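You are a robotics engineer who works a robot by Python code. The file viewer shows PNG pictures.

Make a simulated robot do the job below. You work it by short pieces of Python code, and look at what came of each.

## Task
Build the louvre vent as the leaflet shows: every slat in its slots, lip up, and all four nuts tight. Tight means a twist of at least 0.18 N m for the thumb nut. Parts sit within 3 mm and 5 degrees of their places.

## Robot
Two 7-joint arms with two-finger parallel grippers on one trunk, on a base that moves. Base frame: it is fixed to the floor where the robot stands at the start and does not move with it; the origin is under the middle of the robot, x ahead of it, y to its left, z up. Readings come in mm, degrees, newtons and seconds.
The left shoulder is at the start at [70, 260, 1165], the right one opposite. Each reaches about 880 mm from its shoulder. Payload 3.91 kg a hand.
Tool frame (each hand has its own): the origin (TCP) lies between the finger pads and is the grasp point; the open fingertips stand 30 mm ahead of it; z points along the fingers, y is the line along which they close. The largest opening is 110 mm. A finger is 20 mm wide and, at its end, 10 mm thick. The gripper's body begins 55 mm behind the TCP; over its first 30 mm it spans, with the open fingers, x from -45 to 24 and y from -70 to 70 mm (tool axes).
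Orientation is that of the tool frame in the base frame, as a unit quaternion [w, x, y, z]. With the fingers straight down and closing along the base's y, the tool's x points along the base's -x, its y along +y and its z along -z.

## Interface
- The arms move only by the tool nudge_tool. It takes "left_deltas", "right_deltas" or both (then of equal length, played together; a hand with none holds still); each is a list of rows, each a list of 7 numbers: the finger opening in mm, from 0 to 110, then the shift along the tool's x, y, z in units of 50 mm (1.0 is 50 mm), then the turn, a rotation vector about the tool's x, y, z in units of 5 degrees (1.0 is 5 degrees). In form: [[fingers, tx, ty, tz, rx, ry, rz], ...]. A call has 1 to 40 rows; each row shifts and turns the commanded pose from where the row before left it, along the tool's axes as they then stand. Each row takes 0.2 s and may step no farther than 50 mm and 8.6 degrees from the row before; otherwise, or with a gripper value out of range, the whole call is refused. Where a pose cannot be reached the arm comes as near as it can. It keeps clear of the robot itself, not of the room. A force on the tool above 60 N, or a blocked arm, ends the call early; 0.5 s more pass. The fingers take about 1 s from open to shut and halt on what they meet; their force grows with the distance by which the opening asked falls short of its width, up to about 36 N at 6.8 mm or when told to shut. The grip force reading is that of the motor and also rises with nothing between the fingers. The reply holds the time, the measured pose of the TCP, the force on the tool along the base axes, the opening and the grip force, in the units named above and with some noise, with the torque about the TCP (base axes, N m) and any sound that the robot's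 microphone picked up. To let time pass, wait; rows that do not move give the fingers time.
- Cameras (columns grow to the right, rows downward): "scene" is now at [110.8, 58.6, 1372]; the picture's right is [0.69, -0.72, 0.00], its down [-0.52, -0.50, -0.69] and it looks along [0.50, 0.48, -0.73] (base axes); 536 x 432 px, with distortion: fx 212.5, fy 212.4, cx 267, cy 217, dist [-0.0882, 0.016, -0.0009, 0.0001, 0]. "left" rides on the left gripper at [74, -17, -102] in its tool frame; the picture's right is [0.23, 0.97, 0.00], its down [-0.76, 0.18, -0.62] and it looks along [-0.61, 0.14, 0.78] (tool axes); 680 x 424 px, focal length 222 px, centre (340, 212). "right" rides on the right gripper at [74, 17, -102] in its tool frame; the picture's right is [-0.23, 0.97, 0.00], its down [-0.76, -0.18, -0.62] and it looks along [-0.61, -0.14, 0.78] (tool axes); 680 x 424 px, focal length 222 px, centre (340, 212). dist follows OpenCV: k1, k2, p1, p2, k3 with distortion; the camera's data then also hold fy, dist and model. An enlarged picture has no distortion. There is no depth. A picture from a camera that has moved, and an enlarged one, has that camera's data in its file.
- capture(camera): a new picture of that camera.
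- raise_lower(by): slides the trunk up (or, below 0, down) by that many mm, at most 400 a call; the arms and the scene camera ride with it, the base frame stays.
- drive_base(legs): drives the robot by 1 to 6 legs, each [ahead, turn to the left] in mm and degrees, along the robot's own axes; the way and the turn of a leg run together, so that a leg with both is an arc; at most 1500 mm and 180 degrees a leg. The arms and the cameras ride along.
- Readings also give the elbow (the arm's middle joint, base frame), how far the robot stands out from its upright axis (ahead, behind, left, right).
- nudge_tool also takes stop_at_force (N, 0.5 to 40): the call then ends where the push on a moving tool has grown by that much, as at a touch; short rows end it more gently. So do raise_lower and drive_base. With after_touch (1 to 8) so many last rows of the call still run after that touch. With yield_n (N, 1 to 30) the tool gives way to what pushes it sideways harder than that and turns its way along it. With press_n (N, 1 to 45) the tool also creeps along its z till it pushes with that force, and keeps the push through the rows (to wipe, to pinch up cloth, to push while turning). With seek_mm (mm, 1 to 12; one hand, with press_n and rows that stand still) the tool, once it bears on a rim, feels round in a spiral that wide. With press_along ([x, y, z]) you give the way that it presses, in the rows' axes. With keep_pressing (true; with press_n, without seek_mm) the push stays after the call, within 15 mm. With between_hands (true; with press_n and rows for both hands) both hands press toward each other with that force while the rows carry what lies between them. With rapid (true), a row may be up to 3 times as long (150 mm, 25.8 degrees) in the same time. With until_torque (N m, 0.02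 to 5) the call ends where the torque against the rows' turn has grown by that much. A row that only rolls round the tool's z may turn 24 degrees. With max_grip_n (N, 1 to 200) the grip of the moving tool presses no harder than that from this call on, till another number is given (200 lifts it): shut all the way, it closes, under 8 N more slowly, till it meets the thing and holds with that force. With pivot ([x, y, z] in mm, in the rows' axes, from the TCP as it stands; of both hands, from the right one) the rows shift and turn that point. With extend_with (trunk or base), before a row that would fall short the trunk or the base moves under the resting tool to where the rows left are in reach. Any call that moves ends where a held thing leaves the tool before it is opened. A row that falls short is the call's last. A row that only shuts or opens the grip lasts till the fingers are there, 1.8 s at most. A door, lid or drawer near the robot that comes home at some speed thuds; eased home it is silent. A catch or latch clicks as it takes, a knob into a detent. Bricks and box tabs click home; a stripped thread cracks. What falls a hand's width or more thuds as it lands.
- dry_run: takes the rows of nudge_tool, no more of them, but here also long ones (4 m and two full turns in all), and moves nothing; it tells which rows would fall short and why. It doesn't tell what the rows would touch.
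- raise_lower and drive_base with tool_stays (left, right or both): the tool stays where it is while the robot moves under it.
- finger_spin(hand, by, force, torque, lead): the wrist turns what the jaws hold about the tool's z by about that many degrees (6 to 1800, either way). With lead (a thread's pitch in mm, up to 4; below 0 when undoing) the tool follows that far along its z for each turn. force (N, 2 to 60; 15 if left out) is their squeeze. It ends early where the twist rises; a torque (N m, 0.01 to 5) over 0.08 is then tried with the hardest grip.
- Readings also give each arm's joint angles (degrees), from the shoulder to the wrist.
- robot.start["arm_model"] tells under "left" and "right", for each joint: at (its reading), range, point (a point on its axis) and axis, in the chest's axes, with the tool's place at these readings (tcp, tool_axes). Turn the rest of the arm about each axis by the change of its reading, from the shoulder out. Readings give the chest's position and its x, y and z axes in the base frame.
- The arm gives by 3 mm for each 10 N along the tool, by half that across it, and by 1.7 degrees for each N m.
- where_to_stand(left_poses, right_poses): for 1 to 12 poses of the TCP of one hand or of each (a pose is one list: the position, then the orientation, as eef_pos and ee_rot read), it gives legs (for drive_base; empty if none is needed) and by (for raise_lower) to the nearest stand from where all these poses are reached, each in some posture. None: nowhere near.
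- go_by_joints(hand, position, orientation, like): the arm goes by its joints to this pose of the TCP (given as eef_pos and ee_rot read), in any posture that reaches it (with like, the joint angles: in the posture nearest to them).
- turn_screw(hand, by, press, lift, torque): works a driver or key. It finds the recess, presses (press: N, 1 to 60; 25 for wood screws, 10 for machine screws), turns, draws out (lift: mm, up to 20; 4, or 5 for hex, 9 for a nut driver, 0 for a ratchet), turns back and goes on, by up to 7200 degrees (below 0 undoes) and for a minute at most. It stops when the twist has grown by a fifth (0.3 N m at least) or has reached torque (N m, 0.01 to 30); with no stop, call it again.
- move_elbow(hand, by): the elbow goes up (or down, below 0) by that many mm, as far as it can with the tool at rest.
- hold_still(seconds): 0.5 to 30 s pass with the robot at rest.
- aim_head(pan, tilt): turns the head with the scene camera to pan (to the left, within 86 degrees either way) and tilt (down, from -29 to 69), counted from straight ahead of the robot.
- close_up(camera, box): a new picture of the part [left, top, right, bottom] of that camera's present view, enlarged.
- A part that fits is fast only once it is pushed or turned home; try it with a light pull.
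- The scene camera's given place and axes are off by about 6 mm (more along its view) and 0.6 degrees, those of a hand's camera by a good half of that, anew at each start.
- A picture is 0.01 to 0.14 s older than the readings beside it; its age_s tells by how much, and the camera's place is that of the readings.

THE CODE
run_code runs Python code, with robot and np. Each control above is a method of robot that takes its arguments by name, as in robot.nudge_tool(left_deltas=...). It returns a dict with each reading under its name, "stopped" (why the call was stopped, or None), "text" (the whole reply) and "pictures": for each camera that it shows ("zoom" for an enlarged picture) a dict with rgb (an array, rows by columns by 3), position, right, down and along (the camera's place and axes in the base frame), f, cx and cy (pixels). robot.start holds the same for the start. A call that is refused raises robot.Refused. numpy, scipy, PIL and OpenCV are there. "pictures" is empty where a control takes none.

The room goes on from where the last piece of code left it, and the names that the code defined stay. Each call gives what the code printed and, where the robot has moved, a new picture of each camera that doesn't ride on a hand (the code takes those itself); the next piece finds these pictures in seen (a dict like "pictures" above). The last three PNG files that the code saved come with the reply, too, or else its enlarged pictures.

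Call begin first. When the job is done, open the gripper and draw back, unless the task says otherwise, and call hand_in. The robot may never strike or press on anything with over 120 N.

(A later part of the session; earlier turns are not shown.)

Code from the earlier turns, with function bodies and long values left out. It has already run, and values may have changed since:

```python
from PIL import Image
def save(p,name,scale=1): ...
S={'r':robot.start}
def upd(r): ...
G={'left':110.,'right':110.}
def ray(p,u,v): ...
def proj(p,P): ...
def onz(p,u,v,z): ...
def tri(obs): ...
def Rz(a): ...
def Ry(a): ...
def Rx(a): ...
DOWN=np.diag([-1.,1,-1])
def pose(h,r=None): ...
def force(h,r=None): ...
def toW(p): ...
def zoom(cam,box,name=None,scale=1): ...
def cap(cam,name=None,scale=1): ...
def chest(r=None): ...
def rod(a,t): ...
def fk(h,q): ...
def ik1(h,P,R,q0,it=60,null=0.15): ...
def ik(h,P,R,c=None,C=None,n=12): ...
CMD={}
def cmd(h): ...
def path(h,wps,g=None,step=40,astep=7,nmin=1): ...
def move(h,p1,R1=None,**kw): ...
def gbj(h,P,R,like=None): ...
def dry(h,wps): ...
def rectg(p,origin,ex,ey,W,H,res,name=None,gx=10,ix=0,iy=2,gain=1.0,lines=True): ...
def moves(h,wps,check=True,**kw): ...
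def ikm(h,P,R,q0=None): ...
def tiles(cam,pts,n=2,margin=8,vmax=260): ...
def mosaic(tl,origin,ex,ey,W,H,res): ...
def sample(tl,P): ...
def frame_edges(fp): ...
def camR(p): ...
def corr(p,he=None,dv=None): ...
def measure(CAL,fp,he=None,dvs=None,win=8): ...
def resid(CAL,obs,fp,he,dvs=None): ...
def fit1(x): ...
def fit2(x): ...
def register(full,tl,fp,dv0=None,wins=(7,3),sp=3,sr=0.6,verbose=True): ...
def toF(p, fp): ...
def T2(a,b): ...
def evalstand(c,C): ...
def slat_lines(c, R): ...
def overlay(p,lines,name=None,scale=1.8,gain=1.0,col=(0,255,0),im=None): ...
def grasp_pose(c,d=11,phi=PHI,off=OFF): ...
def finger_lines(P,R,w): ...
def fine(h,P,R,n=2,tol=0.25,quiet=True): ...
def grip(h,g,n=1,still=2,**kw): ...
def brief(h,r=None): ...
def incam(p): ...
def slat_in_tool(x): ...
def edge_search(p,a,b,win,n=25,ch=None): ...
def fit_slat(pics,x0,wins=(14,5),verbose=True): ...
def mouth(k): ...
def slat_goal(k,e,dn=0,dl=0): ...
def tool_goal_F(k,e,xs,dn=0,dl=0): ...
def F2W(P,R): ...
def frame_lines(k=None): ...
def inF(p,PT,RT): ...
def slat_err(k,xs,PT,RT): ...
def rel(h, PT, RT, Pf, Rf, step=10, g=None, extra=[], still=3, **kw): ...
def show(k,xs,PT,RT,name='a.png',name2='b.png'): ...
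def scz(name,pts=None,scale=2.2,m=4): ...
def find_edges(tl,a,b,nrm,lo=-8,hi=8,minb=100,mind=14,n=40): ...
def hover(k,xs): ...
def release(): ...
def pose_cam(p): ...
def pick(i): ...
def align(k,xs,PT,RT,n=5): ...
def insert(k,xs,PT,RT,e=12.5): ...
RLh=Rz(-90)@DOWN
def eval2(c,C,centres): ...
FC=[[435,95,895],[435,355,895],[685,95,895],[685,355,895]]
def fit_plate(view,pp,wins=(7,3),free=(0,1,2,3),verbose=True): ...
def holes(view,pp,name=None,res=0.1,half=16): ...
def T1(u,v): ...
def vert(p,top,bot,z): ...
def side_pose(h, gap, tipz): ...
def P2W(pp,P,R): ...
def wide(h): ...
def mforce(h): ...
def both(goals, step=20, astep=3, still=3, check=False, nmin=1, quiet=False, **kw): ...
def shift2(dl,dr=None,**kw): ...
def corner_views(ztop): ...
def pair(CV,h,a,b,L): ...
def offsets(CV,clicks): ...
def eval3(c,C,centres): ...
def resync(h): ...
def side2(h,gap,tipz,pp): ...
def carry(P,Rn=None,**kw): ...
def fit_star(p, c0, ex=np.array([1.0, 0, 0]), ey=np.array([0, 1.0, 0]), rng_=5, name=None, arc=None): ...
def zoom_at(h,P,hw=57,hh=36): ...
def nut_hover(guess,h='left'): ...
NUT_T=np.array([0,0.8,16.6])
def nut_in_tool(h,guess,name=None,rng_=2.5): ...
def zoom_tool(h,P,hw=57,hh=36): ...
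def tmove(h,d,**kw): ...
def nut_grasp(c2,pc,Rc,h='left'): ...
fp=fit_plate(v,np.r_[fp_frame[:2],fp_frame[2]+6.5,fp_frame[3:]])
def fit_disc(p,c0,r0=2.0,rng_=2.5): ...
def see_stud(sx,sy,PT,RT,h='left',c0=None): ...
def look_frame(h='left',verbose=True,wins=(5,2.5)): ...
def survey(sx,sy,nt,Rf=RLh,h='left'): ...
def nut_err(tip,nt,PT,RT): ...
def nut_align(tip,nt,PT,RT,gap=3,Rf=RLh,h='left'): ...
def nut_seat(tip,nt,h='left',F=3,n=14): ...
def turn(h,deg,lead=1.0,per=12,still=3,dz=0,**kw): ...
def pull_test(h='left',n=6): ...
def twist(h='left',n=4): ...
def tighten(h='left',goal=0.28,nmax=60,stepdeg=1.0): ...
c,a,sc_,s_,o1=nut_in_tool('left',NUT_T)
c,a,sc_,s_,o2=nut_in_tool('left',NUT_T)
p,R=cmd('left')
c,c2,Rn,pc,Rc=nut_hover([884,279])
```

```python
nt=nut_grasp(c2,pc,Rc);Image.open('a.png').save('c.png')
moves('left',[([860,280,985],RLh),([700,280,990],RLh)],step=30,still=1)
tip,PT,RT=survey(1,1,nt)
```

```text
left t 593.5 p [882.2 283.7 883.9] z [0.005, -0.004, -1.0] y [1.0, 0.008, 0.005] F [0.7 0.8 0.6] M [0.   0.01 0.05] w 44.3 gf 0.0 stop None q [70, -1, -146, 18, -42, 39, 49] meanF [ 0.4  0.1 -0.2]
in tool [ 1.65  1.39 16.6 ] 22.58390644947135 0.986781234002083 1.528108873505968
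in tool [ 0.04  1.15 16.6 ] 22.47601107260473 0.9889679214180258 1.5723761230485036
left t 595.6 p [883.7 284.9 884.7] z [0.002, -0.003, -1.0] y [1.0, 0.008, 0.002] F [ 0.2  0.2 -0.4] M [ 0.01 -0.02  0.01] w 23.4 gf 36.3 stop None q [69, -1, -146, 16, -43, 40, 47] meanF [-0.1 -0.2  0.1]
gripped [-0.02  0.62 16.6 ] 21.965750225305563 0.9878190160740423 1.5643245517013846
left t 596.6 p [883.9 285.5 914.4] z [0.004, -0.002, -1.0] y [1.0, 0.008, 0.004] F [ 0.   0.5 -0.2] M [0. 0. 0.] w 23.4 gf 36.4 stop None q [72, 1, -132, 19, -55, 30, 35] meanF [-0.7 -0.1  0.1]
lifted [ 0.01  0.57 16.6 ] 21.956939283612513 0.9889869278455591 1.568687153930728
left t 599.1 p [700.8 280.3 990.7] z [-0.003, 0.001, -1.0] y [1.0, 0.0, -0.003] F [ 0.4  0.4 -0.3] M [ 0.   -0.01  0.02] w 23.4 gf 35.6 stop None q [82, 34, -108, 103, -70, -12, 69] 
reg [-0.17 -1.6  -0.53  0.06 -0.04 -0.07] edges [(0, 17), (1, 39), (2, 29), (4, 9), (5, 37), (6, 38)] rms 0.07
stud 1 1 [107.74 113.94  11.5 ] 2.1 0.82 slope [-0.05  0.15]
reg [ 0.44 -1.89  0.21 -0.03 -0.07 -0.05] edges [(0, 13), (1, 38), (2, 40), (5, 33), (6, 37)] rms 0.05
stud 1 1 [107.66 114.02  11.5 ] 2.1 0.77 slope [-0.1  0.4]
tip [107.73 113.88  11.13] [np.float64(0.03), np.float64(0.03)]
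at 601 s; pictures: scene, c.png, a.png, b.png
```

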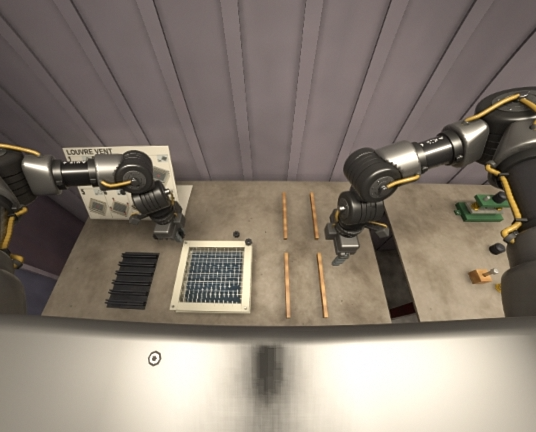

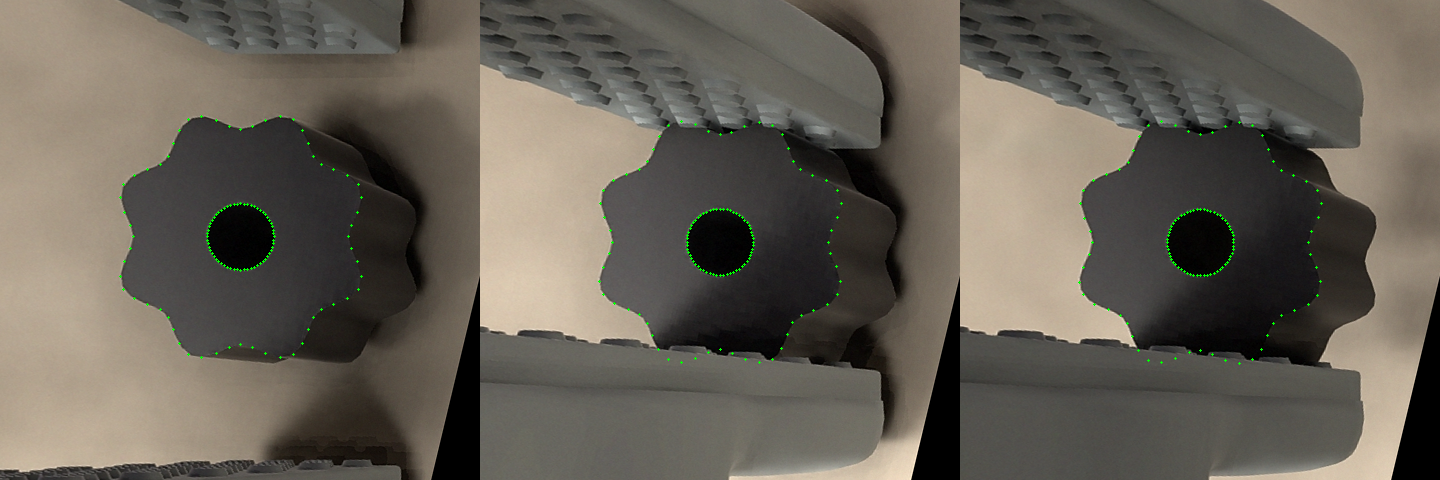

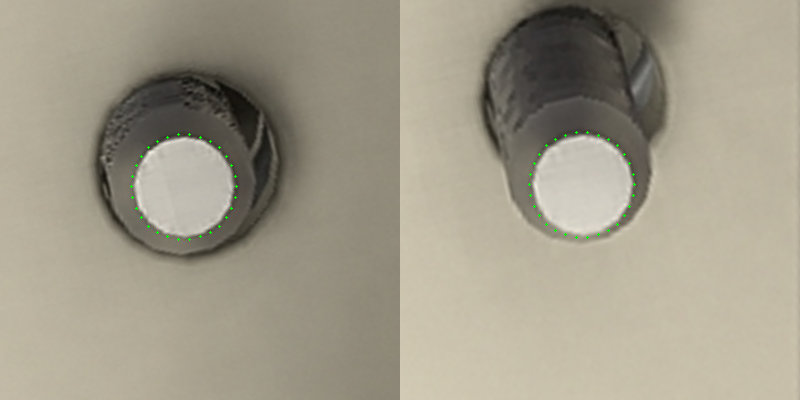

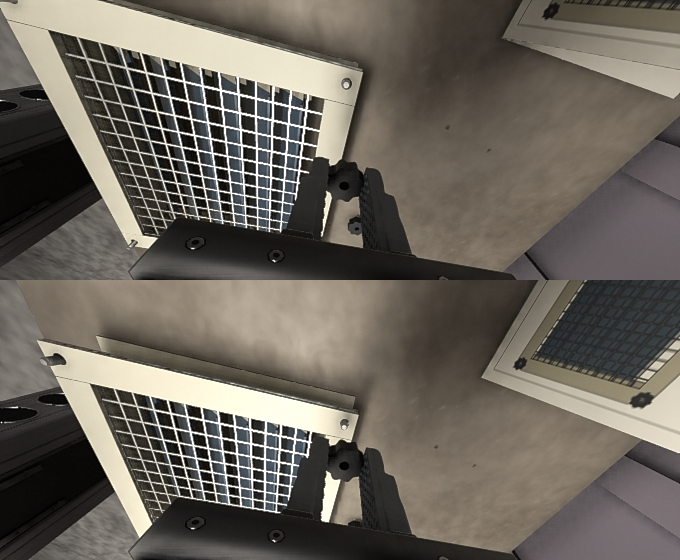

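```python
def nut_true(h='left',ref=0.996):
    v=[]
    for i in range(2):
        c,a,sc_,s_,o=nut_in_tool(h,NUT_T);cam=incam({'cam':h})['position'];v.append(cam+(c-cam)*ref/sc_)
    print('nut in tool',np.mean(v,0),sc_);return np.mean(v,0)
nt=nut_true()
PT,RT,e=nut_align(tip,nt,PT,RT)
def nut_seat(tip,nt,h='left',F=3,n=22):
    for i in range(n):
        f=mforce(h);p,R=cmd(h)
        d=np.array([0,0,-0.7]);d[:2]=np.where(np.abs(f[:2])>0.9,0.2*f[:2],0)
        move(h,p+d,R,still=3,quiet=True,check=False);f=mforce(h);print(i,f.round(1),end='; ')
        if f[2]>F: break
    print()
    PT,RT,full,tl=look_frame(h);return nut_err(tip,nt,PT,RT)
e=nut_seat(tip,nt)
z=zoom_tool('left',[0,0,33]);save(z,'a.png',1)
```

```text
nut in tool [-0.66  0.77 17.9 ] 0.9837887285358595
left t 603.1 p [665.4 339.9 953.6] z [-0.001, 0.002, -1.0] y [1.0, -0.007, -0.001] F [-0.2  0.2 -0.2] M [-0.    0.01  0.01] w 23.4 gf 35.7 stop None q [77, 42, -110, 105, -64, -17, 61] meanF [ 0.4 -0.1 -0.1]
reg [ 0.58 -1.64 -0.31 -0.14 -0.04 -0.1 ] edges [(0, 10), (1, 33), (2, 39), (5, 27), (6, 35)] rms 0.05
nut bottom - tip [0.38 0.93 5.68] tilt [-0.05  0.02]
left t 603.9 p [666.1 339.7 950.8] z [0.0, 0.0, -1.0] y [1.0, -0.007, 0.0] F [ 1.4  0.3 -0.6] M [-0.01 -0.03 -0.04] w 23.4 gf 36.1 stop None q [76, 42, -110, 105, -64, -17, 61] meanF [0.4 0.1 0.1]
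reg [-0.63 -1.34 -0.23 -0.11  0.05 -0.12] edges [(0, 9), (1, 31), (2, 38), (5, 29), (6, 35)] rms 0.05
nut bottom - tip [-0.06 -0.04  2.84] tilt [-0.12  0.01]
0 [-0.2 -0.5 -0.5]; 1 [-0.3  0.1 -0.4]; 2 [ 0.1 -0.1  0. ]; 3 [-0.1  0.  -0. ]; 4 [-0.3  0.1 -0.6]; 5 [ 0.2 -0.1 -0.5]; 6 [ 0.3 -0.1 -0.3]; 7 [-0.  -0.4 -0.2]; 8 [-0.2  0.3 -0.4]; 9 [ 0.1 -0.2 -0. ]; 10 [-0.1 -0.1 -0.4]; 11 [-0.   0.1 -0. ]; 12 [-0.1  0.2  0.2]; 13 [ 0.4 -0.1 -0.1]; 14 [-0.4 -0.6  0.9]; 15 [-0.6 -0.1  2.5]; 16 [-0.9  0.4  2.9]; 17 [-0.8  0.7  5.4]; 
reg [ 0.53 -2.47 -0.71 -0.15  0.04 -0.06] edges [(0, 9), (1, 25), (2, 37), (5, 27), (6, 35)] rms 0.04
nut bottom - tip [ 0.07 -0.53 -7.51] tilt [-0.04 -0.  ]
at 620 s; pictures: scene, a.png
```

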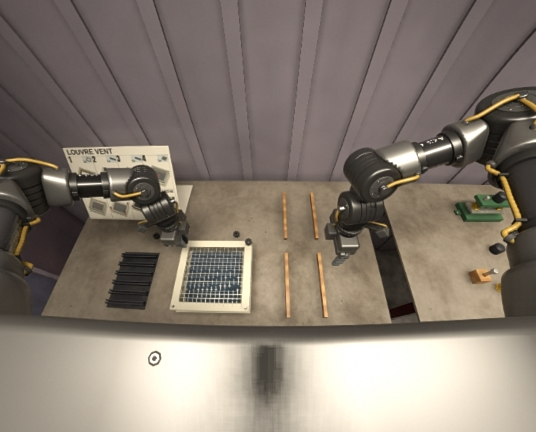

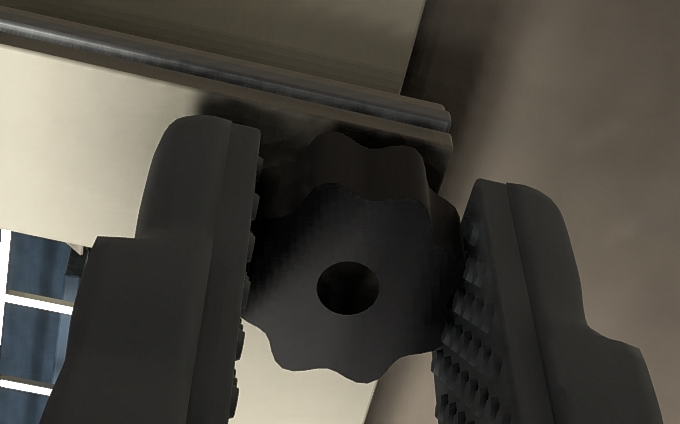

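```python
def start_nut(h='left',deg=210):
    for i in range(3):
        r=turn(h,deg/3,lead=0.8)
        if r['stopped'] or abs(force(h)[1][2])>0.12: raise RuntimeError('twist at start')
    d,ok=pull_test(h)
    if not ok: raise RuntimeError('thread not caught')
    tmove(h,[0,0,1.0],still=2,check=False,quiet=True)
def rewind(h='left',q7max=135):
    G[h]=36;upd(robot.nudge_tool(**{h+'_deltas':[[36.,0,0,0,0,0,0]]*2}))
    q7=S['r'][h+'_joint angles'][6];back=45*int((q7max-q7)//45)
    turn(h,-back,lead=0,per=20,still=2)
    c,a,sc_,s_,o=nut_in_tool(h,NUT_T,rng_=3);cam=incam({'cam':h})['position'];t=cam+(c-cam)*0.996/sc_
    print('  nut',t,round(a,1),round(s_,2))
    if s_>1.2:
        p,R=cmd(h);d=np.clip([0.6*(t[0]+0.3),0.6*(t[1]-0.8),0.4*(t[2]-16.8)],-1,1);da=(a-22.5)
        move(h,p+R@d,R@Rz(da),still=1,quiet=True,check=False)
    G[h]=0;r=upd(robot.nudge_tool(**{h+'_deltas':[[0.,0,0,0,0,0,0]]*4}));print('  grip',r[h+'_gripper_width'],mforce(h).round(1))
def run_down(h='left',n=7):
    for i in range(n):
        rewind(h);q7=S['r'][h+'_joint angles'][6];deg=min(270,q7+150)
        r=turn(h,deg,lead=1.0,per=8,until_torque=0.1)
        if r['stopped']: return True
    return False
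start_nut()
print(run_down())
```

```text
turn 70.0 F [ 1.6 -1.4  4.9] M [0.03 0.09 0.01] z [665.7 338.6 940.6] q7 -8.3 w 23.4 []
turn 70.0 F [ 1.3 -2.   2.5] M [-0.05  0.05  0.  ] z [665.5 338.1 940.2] q7 -76.5 w 23.4 []
turn 70.0 F [-0.2 -2.4  3.4] M [-0.02  0.03  0.01] z [665.  338.1 940. ] q7 -146.8 w 23.4 []
pull 0.7 [ 0.1 -2.3  3.2]; pull 1.4 [ 0.1 -3.   0.6]; pull 2.1 [ 0.3 -3.2 -1.8]; pull 2.8 [ 0.5 -3.5 -1.9]; pull 3.5 [ 0.2 -3.7 -4.6]; 
turn -270 F [ 0.  -0.1 -0.1] M [-0.05  0.02 -0.05] z [665.8 338.7 939.5] q7 116.8 w 36.3 []
  nut [ 0.33  0.34 17.64] 20.4 1.5
  grip 24.1 [-0.4  0.   0.3]
turn 268.8 F [ 3.2 -2.8  0.2] M [0.03 0.18 0.02] z [665.6 338.5 939.1] q7 -143.3 w 24.1 []
turn -270 F [-0.2 -0.5 -0.1] M [ 0.    0.03 -0.06] z [665.3 339.4 939.5] q7 120.8 w 36.0 []
  nut [-0.4   0.42 17.98] 23.5 1.45
  grip 23.4 [-0.1 -0.2  0.4]
turn 269.4 F [ 0.2 -2.5  0.2] M [-0.03 -0.11  0.03] z [664.8 337.7 940.7] q7 -143.5 w 23.1 []
turn -270 F [-0.2  0.3 -0.4] M [-0.01 -0.    0.03] z [665.3 339.5 939.1] q7 119.9 w 36.1 []
  nut [-0.49  0.24 19.1 ] 21.5 1.42
  grip 23.6 [-0.3 -0.   0.5]
turn 270 F [ 2.7 -0.1  0.9] M [-0.02  0.01  0.03] z [665.  338.5 939. ] q7 -142.5 w 23.6 []
turn -270 F [ 0.1  0.3 -0.2] M [ 0.01 -0.03  0.04] z [664.7 338.6 939.3] q7 120.6 w 36.0 []
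  nut [-0.38  0.71 19.22] 22.6 1.41
  grip 23.5 [-0.1 -0.5  0.2]
turn 270 F [ 2.  -0.3 -0.2] M [-0.03 -0.04 -0.03] z [664.9 339.1 935.3] q7 -142.5 w 23.4 []
turn -270 F [ 0.1 -0.4  0.3] M [ 0.01 -0.03  0.  ] z [664.3 339.8 936.6] q7 120.3 w 36.3 []
  nut [-0.81  0.61 18.29] 22.1 1.39
  grip 24.0 [0.5 1.4 0.4]
left t 699.3 p [665.4 339.7 937.2] z [0.0, 0.0, -1.0] y [-0.071, -0.997, 0.0] F [2.5 0.8 0.1] M [-0.06 -0.03 -0.05] w 24.0 gf 36.0 stop stopped in row 21 (left hand): the torque grew by the amount asked; the commanded pose is now the measured one q [76, 41, -113, 104, -61, -17, -33] 
   > stopped in row 21 (left hand): the torque grew by the amount asked; the commanded pose is now the measured one
turn 270 F [2.5 0.8 0.1] M [-0.06 -0.03 -0.05] z [665.4 339.7 937.2] q7 -33.3 w 24.0 []
True
at 699 s; pictures: scene, 1250_zoom.png, 1256_zoom.png, 1262_zoom.png
```

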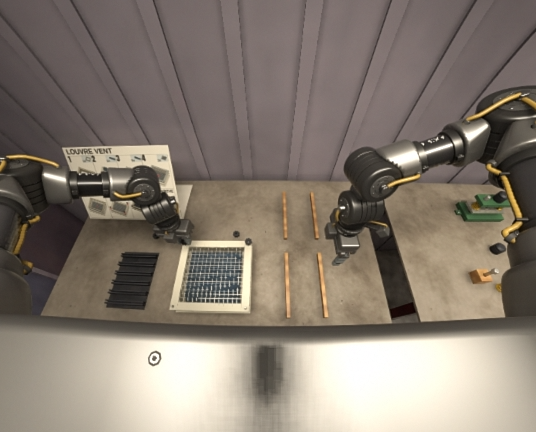

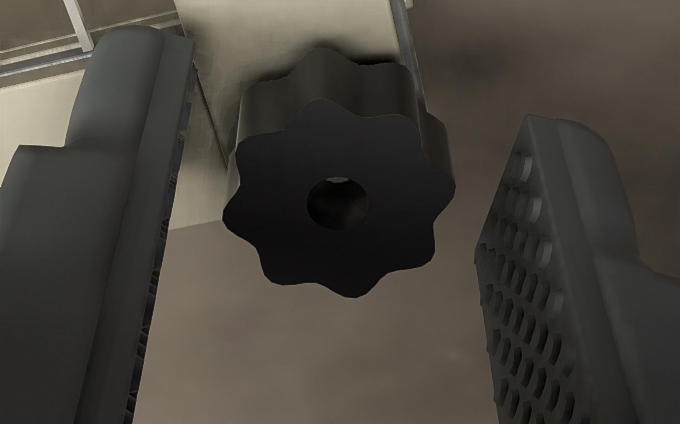

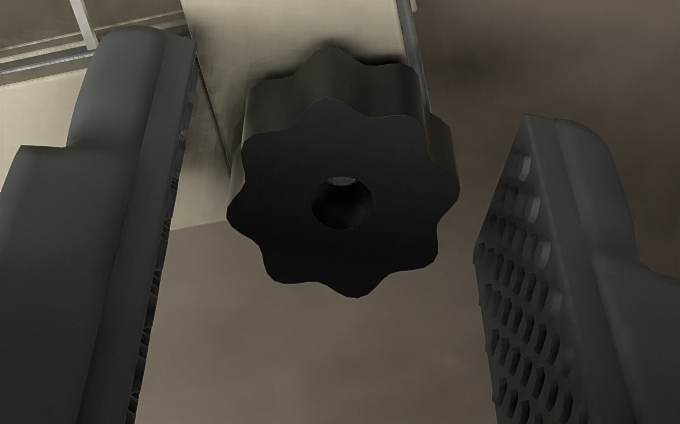

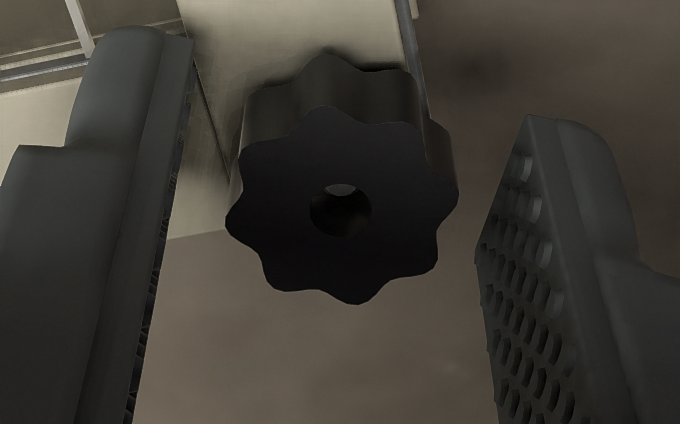

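```python
def tighten(h='left',goal=0.31,nmax=50,stepdeg=2.0):
    tot=0;log=[]
    for i in range(nmax):
        rows=[[float(G[h]),0,0,0,0,0,stepdeg/5],[float(G[h]),0,0,0,0,0,0],[float(G[h]),0,0,0,0,0,0]]
        r=upd(robot.nudge_tool(**{h+'_deltas':rows}));tot+=stepdeg
        log.append(round(float(force(h)[1][2]),2))
        ex=[l for l in r['text'].split('\n') if l.split(':')[0] not in robot.start and not l.startswith('at ') and 'joints allow' not in l and 'mean force' not in l]
        if ex: print(ex);break
        if r['stopped'] or (len(log)>=4 and np.mean(log[-4:])>goal) or log[-1]>0.45 or r[h+'_joint angles'][6]<-165: break
    CMD.pop(h,None);print(tot,log);brief(h);return np.mean(log[-4:])
m=tighten();print(m)
c,a,sc_,s_,o2=nut_in_tool('left',NUT_T,'a.png');print(c,a,sc_,s_)
```

```text
78.0 [0.09, 0.09, 0.12, 0.08, 0.14, 0.15, 0.17, 0.18, 0.15, 0.19, 0.15, 0.17, 0.21, 0.23, 0.18, 0.19, 0.17, 0.23, 0.2, 0.19, 0.25, 0.24, 0.25, 0.23, 0.25, 0.31, 0.27, 0.3, 0.28, 0.28, 0.3, 0.32, 0.28, 0.27, 0.28, 0.32, 0.31, 0.32, 0.31]
left t 726.6 p [665.4 339.6 937.1] z [-0.001, 0.002, -1.0] y [-0.988, -0.157, 0.001] F [ 2.5 -1.   0.5] M [ 0.01 -0.04  0.31] w 23.9 gf 36.3 stop None q [82, 39, -122, 105, -55, -15, -108] meanF [ 2.5 -0.2  0.2]
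0.315
[ 0.88  0.55 16.6 ] 22.25772239714787 0.9815529614964689 1.2985651304071628
at 727 s; pictures: scene, a.png
```

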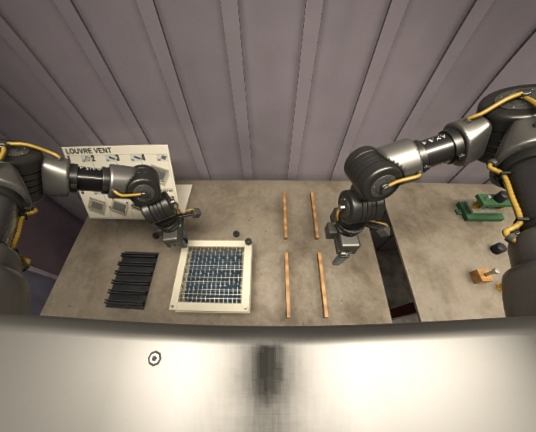

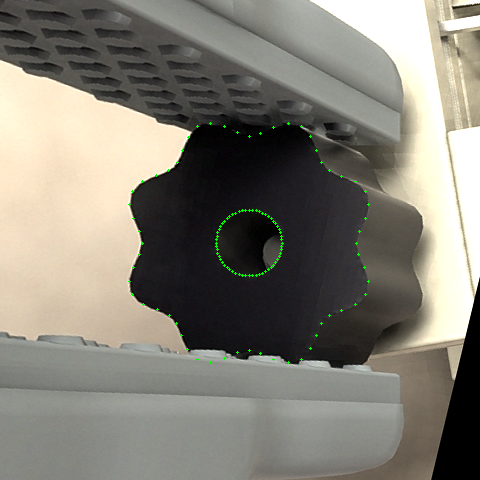

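```python
def leave_nut(h='left'):
    grip(h,40,still=1);resync(h);p,R=cmd(h)
    move(h,p+[0,0,45],R,step=15,quiet=True)
    q7=S['r'][h+'_joint angles'][6]
    yaw=np.degrees(np.arctan2(R[1,0],R[0,0]))   # direction of tool x
    d=(90-yaw)%360
    if q7+d>165: d-=360
    turn(h,-d,lead=0,per=20,still=1)
    move(h,cmd(h)[0],RLh,quiet=True)
leave_nut()
sA=cap('scene');zA=zoom('scene',[150,135,210,235],'a.png',1.5)
move('left',[690,300,1020],RLh,quiet=True)
r=upd(robot.drive_base(legs=[[-110,0]]));CMD.clear();upd(robot.hold_still(seconds=0.5));resync('left');resync('right');print(chest());brief('left')
zB=zoom('scene',[160,115,220,215],'b.png',1.5)
```

```text
left t 727.5 p [664.  338.1 938.2] z [0.002, 0.001, -1.0] y [-0.989, -0.148, -0.002] F [-0.4 -0.7 -1.1] M [0. 0. 0.] w 39.9 gf 0.0 stop None q [82, 39, -122, 105, -55, -15, -108] meanF [ 0.9 -0.1 -0.6]
turn -171.3981748725924 F [-0.1 -0.2  0.4] M [ 0.02 -0.01  0.  ] z [664.6 338.4 980.7] q7 64.8 w 39.9 []
(array([ 113.2 ,   45.49, 1403.  ]), array([[ 1.  ,  0.01,  0.  ],
       [-0.01,  1.  ,  0.  ],
       [-0.  ,  0.  ,  1.  ]]))
left t 735.2 p [ 582.3  300.4 1018.4] z [0.004, 0.0, -1.0] y [1.0, -0.002, 0.004] F [0.3 0.1 0.2] M [-0.01  0.   -0.02] w 39.9 gf 0.0 stop None q [84, 37, -107, 108, -72, -11, 70] meanF [-0.4  0.6  0.2]
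at 735 s; pictures: scene, a.png, b.png
```

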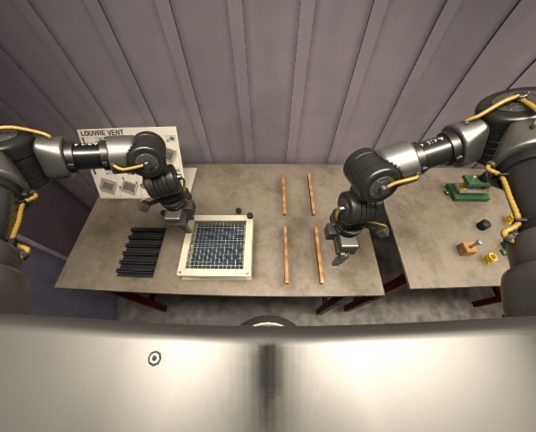

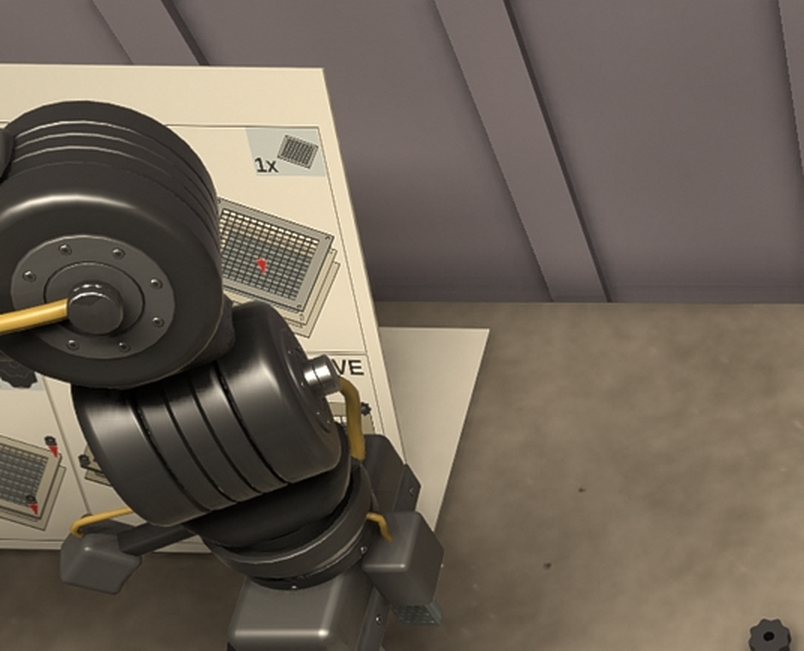

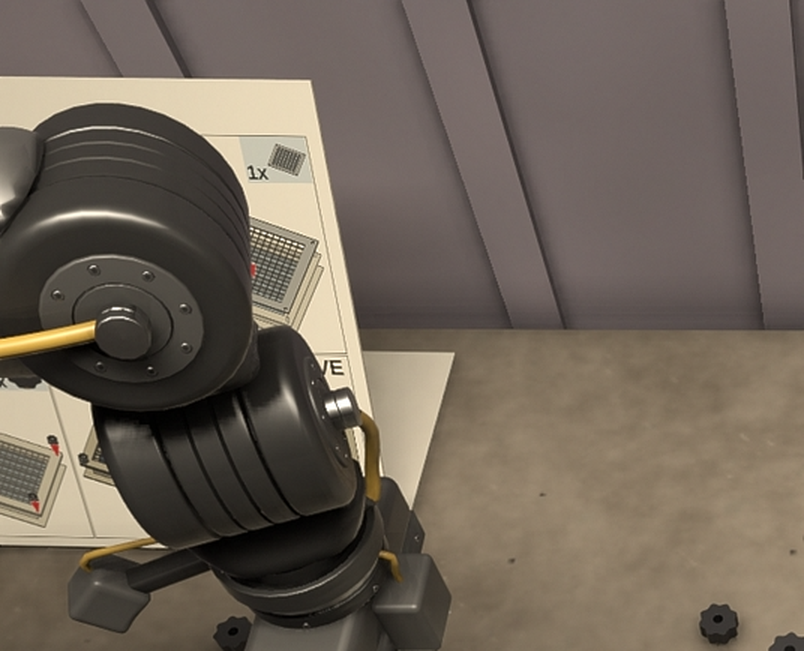

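```python
print('top right',tri([(zA,323/1.5,68/1.5),(zB,311/1.5,80/1.5)]))
print('bottom',onz(zB,100/1.5,546/1.5,850),onz(zA,100/1.5,550/1.5,850))
c,c2,Rn,pc,Rc=nut_hover([724,162.5]);Image.open('a.png').save('d.png')
nt=nut_grasp(c2,pc,Rc);Image.open('a.png').save('c.png')
p,R=cmd('left')
moves('left',[([p[0],p[1],990],R),([600,200,1010],RLh)],step=30,still=3)
v=tiles('left',FC);print(fp[:4]);fp=fit_plate(v,fp)
nt=nut_true()
tip,PT,RT=survey(-1,-1,nt)
```

```text
top right (array([ 934.39,  380.06, 1121.19]), [0.07, 0.07])
bottom [802.74 599.19 850.  ] [800.87 602.13 850.  ]
view1 [723.28 163.69 866.8 ] 20.781994059718873 0.9955016151539553 1.5729823253118511
view2 [724.91 163.46 866.8 ] 20.730483337117356 1.0014574768660802 1.684145152338667
nut in tool [-1.37  0.44 42.53] cmd-cam [-1.47 -1.05 -0.53]
left t 742.8 p [723.8 163.2 882.7] z [-0.006, 0.001, -1.0] y [1.0, -0.024, -0.006] F [ 0.5 -0.9 -0.6] M [-0.    0.01 -0.01] w 43.9 gf 0.0 stop None q [70, -3, -115, 33, -61, 8, 41] meanF [-0.  -0.2 -0.2]
in tool [ 0.61  0.7  16.6 ] 22.785904509247807 1.0067898198330716 1.5295344935318864
in tool [ 0.53  0.71 16.6 ] 22.644634698892464 1.0075674466728155 1.5208164680855636
in tool [-0.52  0.54 16.6 ] 22.830375711701357 1.0079330344049424 1.5140429424599207
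left t 746.1 p [722.8 163.5 881.7] z [-0.006, 0.001, -1.0] y [1.0, -0.024, -0.006] F [ 0.3  0.1 -0.1] M [ 0.   -0.01 -0.01] w 24.1 gf 35.9 stop None q [71, -3, -115, 33, -61, 8, 41] meanF [-0.   0.1 -0. ]
gripped [-0.31  0.86 16.6 ] 23.055938348034477 1.0076264588956223 1.5318968360941372
left t 747.2 p [722.6 164.  912.3] z [-0.006, 0.001, -1.0] y [1.0, -0.024, -0.006] F [-0.7 -0.6  0. ] M [0.03 0.01 0.  ] w 24.1 gf 35.8 stop None q [74, 1, -111, 42, -64, 5, 44] meanF [ 0.2 -0.1 -0.2]
lifted [-0.27  0.87 16.6 ] 22.883050975601126 1.0060002852076233 1.565671704659501
left t 749.5 p [ 600.4  198.8 1011. ] z [0.001, 0.003, -1.0] y [1.0, 0.0, 0.001] F [ 0.7 -0.1 -0.6] M [0.   0.01 0.02] w 24.1 gf 35.7 stop None q [85, 21, -109, 100, -71, -8, 79] meanF [-0.6  0.2  0.1]
[558.07 224.01 902.55  -0.51]
left plate [558.11 224.27 903.45  -0.33] edges [(0, 22), (1, 25), (3, 30), (4, 13), (5, 27), (7, 25)] rms 0.06
nut in tool [ 0.53  0.61 15.2 ] 1.0079527337131975
reg [ 1.29  1.16  0.77 -0.01  0.    0.09] edges [(0, 8), (1, 6), (3, 40), (4, 12), (5, 6), (7, 40)] rms 0.03
stud -1 -1 [-107.54 -113.74   11.5 ] 2.1 0.73 slope [-0.06  0.15]
reg [ 1.82 -1.41  1.2  -0.05  0.08  0.01] edges [(0, 16), (1, 15), (3, 40), (4, 20), (5, 15), (7, 40)] rms 0.07
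stud -1 -1 [-107.62 -113.82   11.5 ] 2.1 0.74 slope [-0.1   0.41]
tip [-107.6  -113.71   11.76] [np.float64(0.05), np.float64(0.05)]
at 753 s; pictures: scene, c.png, a.png, b.png
```

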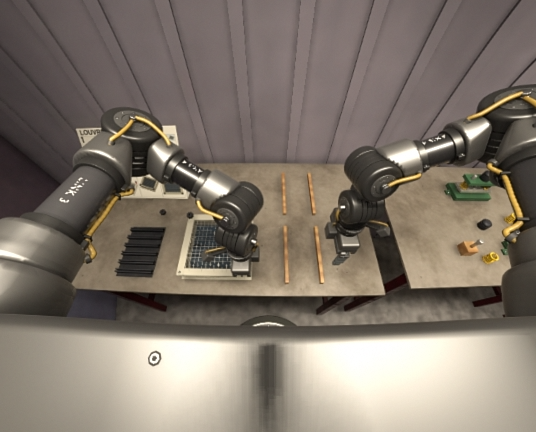

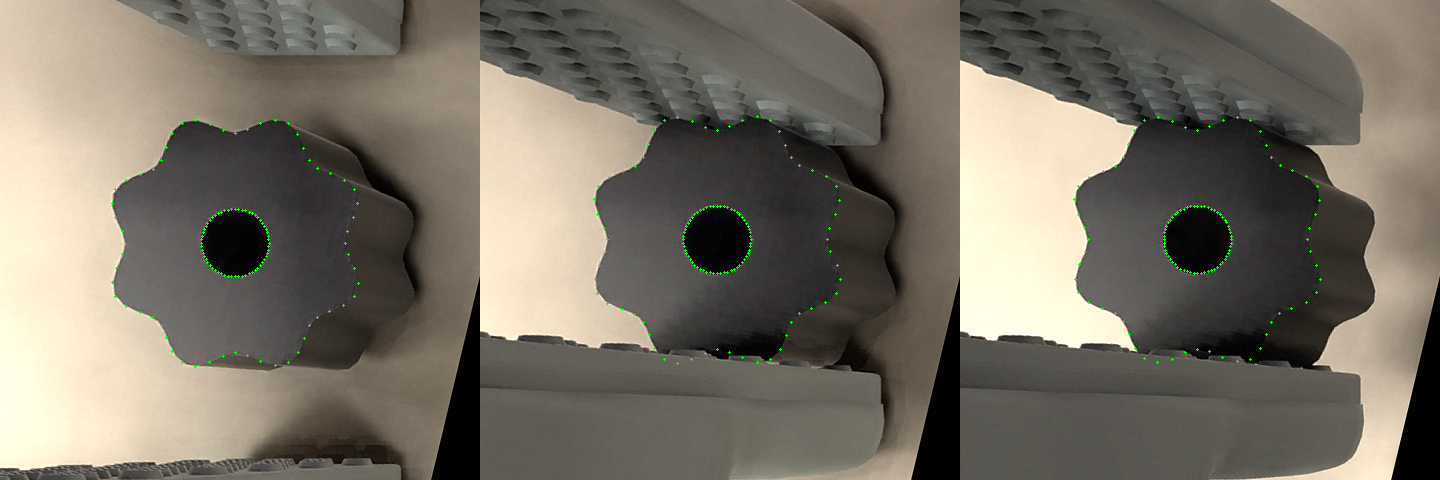

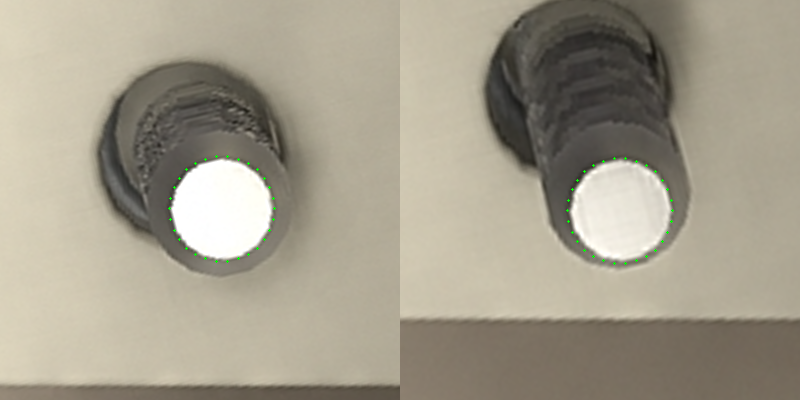

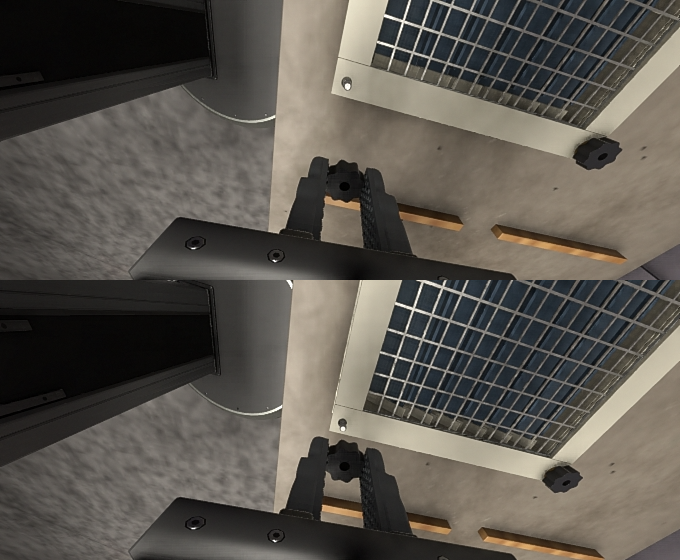

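```python
PT,RT,e=nut_align(tip,nt,PT,RT)
e=nut_seat(tip,nt)
assert -10<e[2]<-6
start_nut(deg=min(240,S['r']['left_joint angles'][6]+150))
z=zoom_tool('left',[0,0,33]);save(z,'a.png',1)
```

```text
left t 754.7 p [447.8 110.2 951.8] z [0.001, -0.006, -1.0] y [1.0, -0.01, 0.002] F [ 0.3 -0.6  0.8] M [-0.03  0.01  0.01] w 24.1 gf 36.3 stop None q [78, 4, -119, 115, -67, -23, 109] meanF [ 0.3 -0.4  0. ]
reg [ 1.95 -0.13  1.81  0.08  0.04  0.05] edges [(0, 8), (1, 12), (3, 35), (4, 9), (5, 13), (7, 40)] rms 0.05
nut bottom - tip [ 0.5  -0.05  6.19] tilt [-0.12 -0.25]
left t 755.6 p [447.  111.1 948.4] z [0.001, -0.006, -1.0] y [1.0, -0.01, 0.002] F [-0.7 -0.2  0. ] M [0.   0.   0.01] w 24.1 gf 36.2 stop None q [78, 4, -119, 115, -67, -23, 109] meanF [-0.2 -0.1 -0.5]
reg [ 2.18 -0.86  0.63  0.07  0.08  0.03] edges [(0, 8), (1, 14), (3, 35), (4, 10), (5, 12), (7, 38)] rms 0.06
nut bottom - tip [0.02 0.14 2.88] tilt [-0.12 -0.23]
0 [ 0.1  0.1 -0.1]; 1 [ 0.1 -0.2 -0.2]; 2 [-0.2 -0.1 -0.5]; 3 [-0.1  0.  -0.5]; 4 [-0.2 -0.   0. ]; 5 [-0.2 -0.1 -0.1]; 6 [ 0.2 -0.1 -0.4]; 7 [-0.1  0.1 -0.4]; 8 [ 0.1 -0.6 -0.2]; 9 [0.  0.  0.3]; 10 [ 0.1 -0.3 -0.1]; 11 [-0.2 -0.1 -1.5]; 12 [ 0.1  0.1 -0.3]; 13 [-0.7  0.2  0.6]; 14 [0.5 0.3 3.4]; 
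reg [ 1.98 -0.58  1.87  0.07  0.09  0.12] edges [(0, 6), (1, 14), (3, 35), (4, 7), (5, 12), (7, 39)] rms 0.05
nut bottom - tip [ 0.08 -0.52 -7.14] tilt [-0.08 -0.19]
turn 80.0 F [0.4 0.4 3.9] M [ 0.01 -0.04  0.04] z [447.  111.2 938. ] q7 29.8 w 24.1 []
turn 80.0 F [0.1 0.5 3.6] M [0.   0.   0.03] z [447.1 111.3 937.8] q7 -50.5 w 24.1 []
turn 80.0 F [-0.2  0.6  3.5] M [-0.04  0.01  0.  ] z [446.7 110.6 937.9] q7 -130.4 w 24.1 []
pull 0.7 [-0.4  0.3  0.4]; pull 1.4 [-1.  -0.3 -2.8];
at 780 s; pictures: scene, a.png
```

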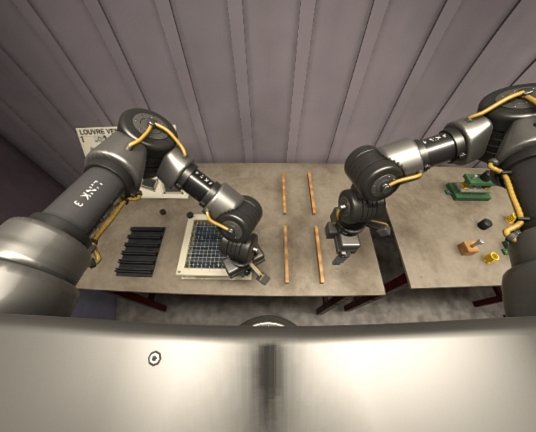

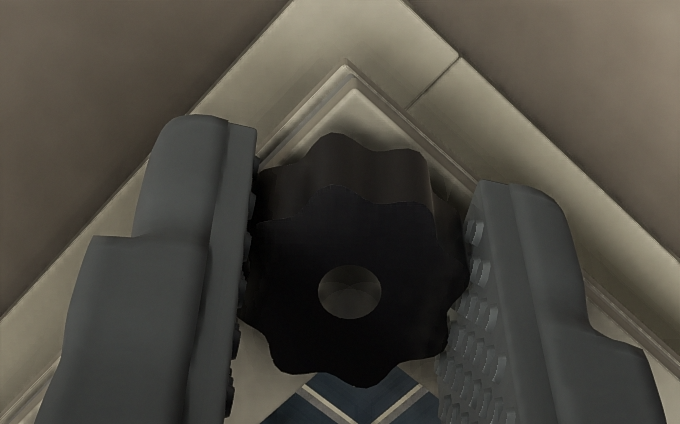

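```python
ok=run_down();print(ok)
if ok:
    if S['r']['left_joint angles'][6]<-70: resync('left');rewind()
    m=tighten();print(m)
c,a,sc_,s_,o2=nut_in_tool('left',NUT_T,'a.png');print(c,a,sc_,s_)
```

```text
turn -225 F [-0.1 -0.2  0.1] M [-0.03 -0.03  0.  ] z [446.7 110.6 937.8] q7 91.7 w 36.0 []
  nut [ 0.25  0.22 15.26] 22.2 1.22
  grip 23.8 [1.6 0.  0.7]
turn 242.4 F [-2.1 -2.8  0. ] M [ 0.02 -0.05  0.02] z [446.2 110.6 937.9] q7 -147.7 w 23.8 []
turn -270 F [0.4 0.2 0. ] M [-0.02 -0.02 -0.02] z [446.7 111.5 938.2] q7 119.7 w 36.2 []
  nut [-0.07 -0.08 16.59] 23.4 1.36
  grip 23.2 [-0.1  0.1 -0.1]
turn 268.9 F [ 1.1 -0.2  0.2] M [-0.01 -0.04 -0.05] z [445.  111.1 938.2] q7 -146.8 w 23.2 []
turn -270 F [0.2 0.  0.3] M [-0.01  0.   -0.01] z [444.7 111.3 938.1] q7 120.3 w 36.3 []
  nut [ 0.07  1.2  17.11] 22.0 1.4
  grip 23.7 [ 1.4  0.3 -0.1]
turn 270 F [-0.9 -2.3 -0. ] M [ 0.   -0.02  0.  ] z [446.1 110.9 937.1] q7 -146.8 w 23.7 []
turn -270 F [-0.1 -0.4 -0.1] M [ 0.01 -0.   -0.01] z [446.3 111.4 939.9] q7 120.0 w 35.9 []
  nut [-0.02  0.76 18.  ] 23.1 1.38
  grip 23.3 [-0.5 -1.7  0.2]
turn 269.4 F [-1.1 -3.6 -0.2] M [-0.06 -0.03  0.05] z [446.7 111.6 937.2] q7 -146.5 w 23.4 []
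turn -270 F [-0.1 -0.1 -0.1] M [0.03 0.03 0.01] z [446.  112.3 938.5] q7 120.6 w 36.0 []
  nut [-0.4   1.13 18.42] 21.8 1.42
  grip 23.8 [-0.1 -0.5  0.3]
left t 844.6 p [446.6 111.7 937.3] z [-0.003, 0.003, -1.0] y [-0.828, -0.56, 0.001] F [ 0.6 -2.2  0.5] M [-0.    0.07  0.  ] w 23.8 gf 36.3 stop stopped in row 21 (left hand): the torque grew by the amount asked; the commanded pose is now the measured one q [82, 1, -127, 114, -58, -22, -36] 
   > stopped in row 21 (left hand): the torque grew by the amount asked; the commanded pose is now the measured one
turn 270 F [ 0.6 -2.2  0.5] M [-0.    0.07  0.  ] z [446.6 111.7 937.3] q7 -35.6 w 23.8 []
True
76.0 [0.03, 0.08, 0.09, 0.09, 0.09, 0.12, 0.12, 0.13, 0.13, 0.14, 0.16, 0.15, 0.16, 0.18, 0.18, 0.22, 0.21, 0.17, 0.21, 0.24, 0.23, 0.29, 0.25, 0.25, 0.26, 0.26, 0.26, 0.26, 0.28, 0.23, 0.27, 0.23, 0.27, 0.27, 0.28, 0.32, 0.33, 0.34]
left t 871.2 p [446.4 111.8 937.2] z [-0.004, 0.001, -1.0] y [-0.758, 0.653, 0.004] F [-0.6  0.4  1.3] M [-0.01 -0.    0.34] w 23.9 gf 35.7 stop None q [82, 0, -128, 114, -57, -21, -111] meanF [-0.7  0.8  0.6]
0.31750000000000006
[ 0.91  0.45 16.6 ] 21.654257203790245 0.9830474765025571 1.6855504035761104
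at 871 s; pictures: scene, a.png
```

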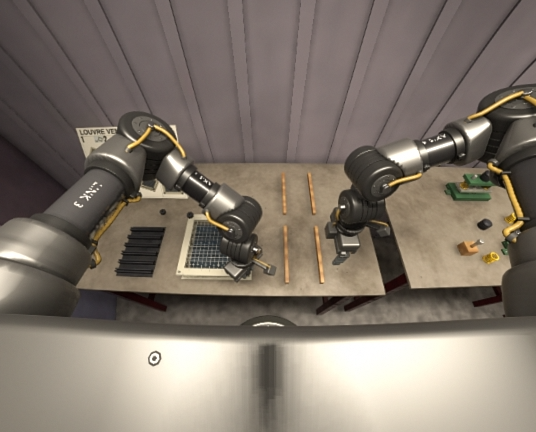

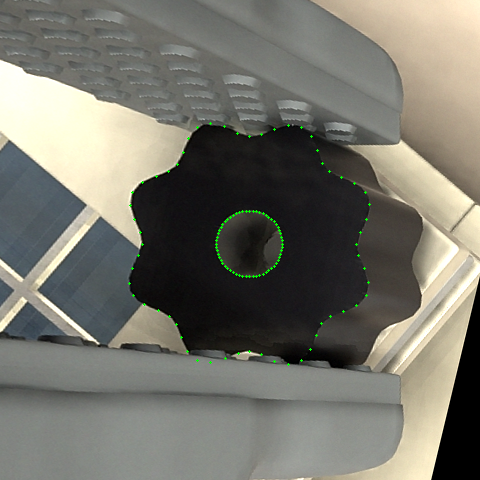

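```python
leave_nut()
c,c2,Rn,pc,Rc=nut_hover([717.5,477]);Image.open('a.png').save('d.png')
nt=nut_grasp(c2,pc,Rc);Image.open('a.png').save('c.png')
p,R=cmd('left')
moves('left',[([p[0],p[1],990],R),([520,330,1000],RLh)],step=30,still=3)
nt=nut_true()
tip,PT,RT=survey(-1,1,nt)
```

```text
left t 872.2 p [446.7 111.7 937. ] z [-0.004, -0.001, -1.0] y [-0.748, 0.663, 0.002] F [0.3 0.3 0.5] M [ 0.01 -0.02 -0.02] w 40.3 gf 0.0 stop None q [82, 0, -128, 114, -57, -21, -112] meanF [-0.1  0.1  0.1]
turn -221.41151831219338 F [-0.1 -0.5 -0.3] M [-0.01  0.    0.01] z [447.  111.5 982.6] q7 114.5 w 40.3 []
view1 [716.23 482.25 866.8 ] 19.794289821516674 1.0034856660778764 1.4169221257683957
view2 [714.31 482.58 866.8 ] 19.668257615697645 0.9979061148729566 1.6491419166590164
nut in tool [-0.45 -0.47 41.59] cmd-cam [ 1.37 -0.82  0.41]
left t 884.4 p [714.  481.6 883.8] z [0.002, -0.003, -1.0] y [0.999, -0.046, 0.002] F [-0.9  0.1  0.6] M [-0.03  0.    0.01] w 44.0 gf 0.0 stop None q [73, 29, -125, 41, -48, 20, 23] meanF [-0.1  0.  -0.2]
in tool [ 0.63  1.04 16.6 ] 23.01975544980849 0.9918517568233959 1.6271127129486942
in tool [ 0.48  0.84 16.6 ] 23.223181910667073 0.9909918333615764 1.6250953485238693
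in tool [-0.87  0.71 16.6 ] 23.210336391484635 0.9973195712986124 1.6378993113126095
left t 887.9 p [715.1 482.3 884.3] z [0.002, -0.003, -1.0] y [0.999, -0.046, 0.002] F [0.  0.  1.2] M [-0.02  0.01  0.03] w 23.2 gf 36.0 stop None q [73, 28, -125, 41, -48, 20, 23] meanF [-0.  -0.1  0.1]
gripped [ 0.45  0.57 16.6 ] 23.27345794477946 0.9890498069770615 1.560559842703857
left t 889.0 p [713.5 482.4 914.2] z [0.002, -0.003, -1.0] y [0.999, -0.046, 0.002] F [-0.4 -0.1 -0.5] M [-0.   -0.03  0.01] w 23.2 gf 36.3 stop None q [78, 32, -123, 48, -52, 16, 23] meanF [-0.6  0.3 -0.2]
lifted [ 0.47  0.62 16.6 ] 23.620890924580618 0.9925993447985528 1.5694062116122005
left t 892.2 p [ 519.1  329.7 1001. ] z [-0.001, -0.003, -1.0] y [1.0, 0.005, -0.001] F [ 0.2 -0.1  0.9] M [0.01 0.   0.03] w 23.2 gf 36.0 stop None q [87, 42, -118, 120, -64, -16, 75] meanF [-0.1 -0.  -0.1]
nut in tool [ 0.17  0.71 17.21] 0.9920243043455974
reg [ 1.71 -1.65  1.88  0.01  0.15  0.17] edges [(0, 29), (1, 8), (2, 35), (4, 32), (5, 22), (6, 39)] rms 0.05
stud -1 1 [-108.9   112.58   11.5 ] 2.1 0.77 slope [-0.05  0.15]
reg [ 1.26 -2.67  1.11 -0.03  0.13  0.24] edges [(0, 20), (2, 40), (4, 20), (5, 13), (6, 40)] rms 0.05
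stud -1 1 [-108.82  112.82   11.5 ] 2.0 0.73 slope [-0.09  0.39]
tip [-108.8   112.46   10.6 ] [np.float64(0.06), np.float64(0.06)]
at 895 s; pictures: scene, c.png, a.png, b.png
```

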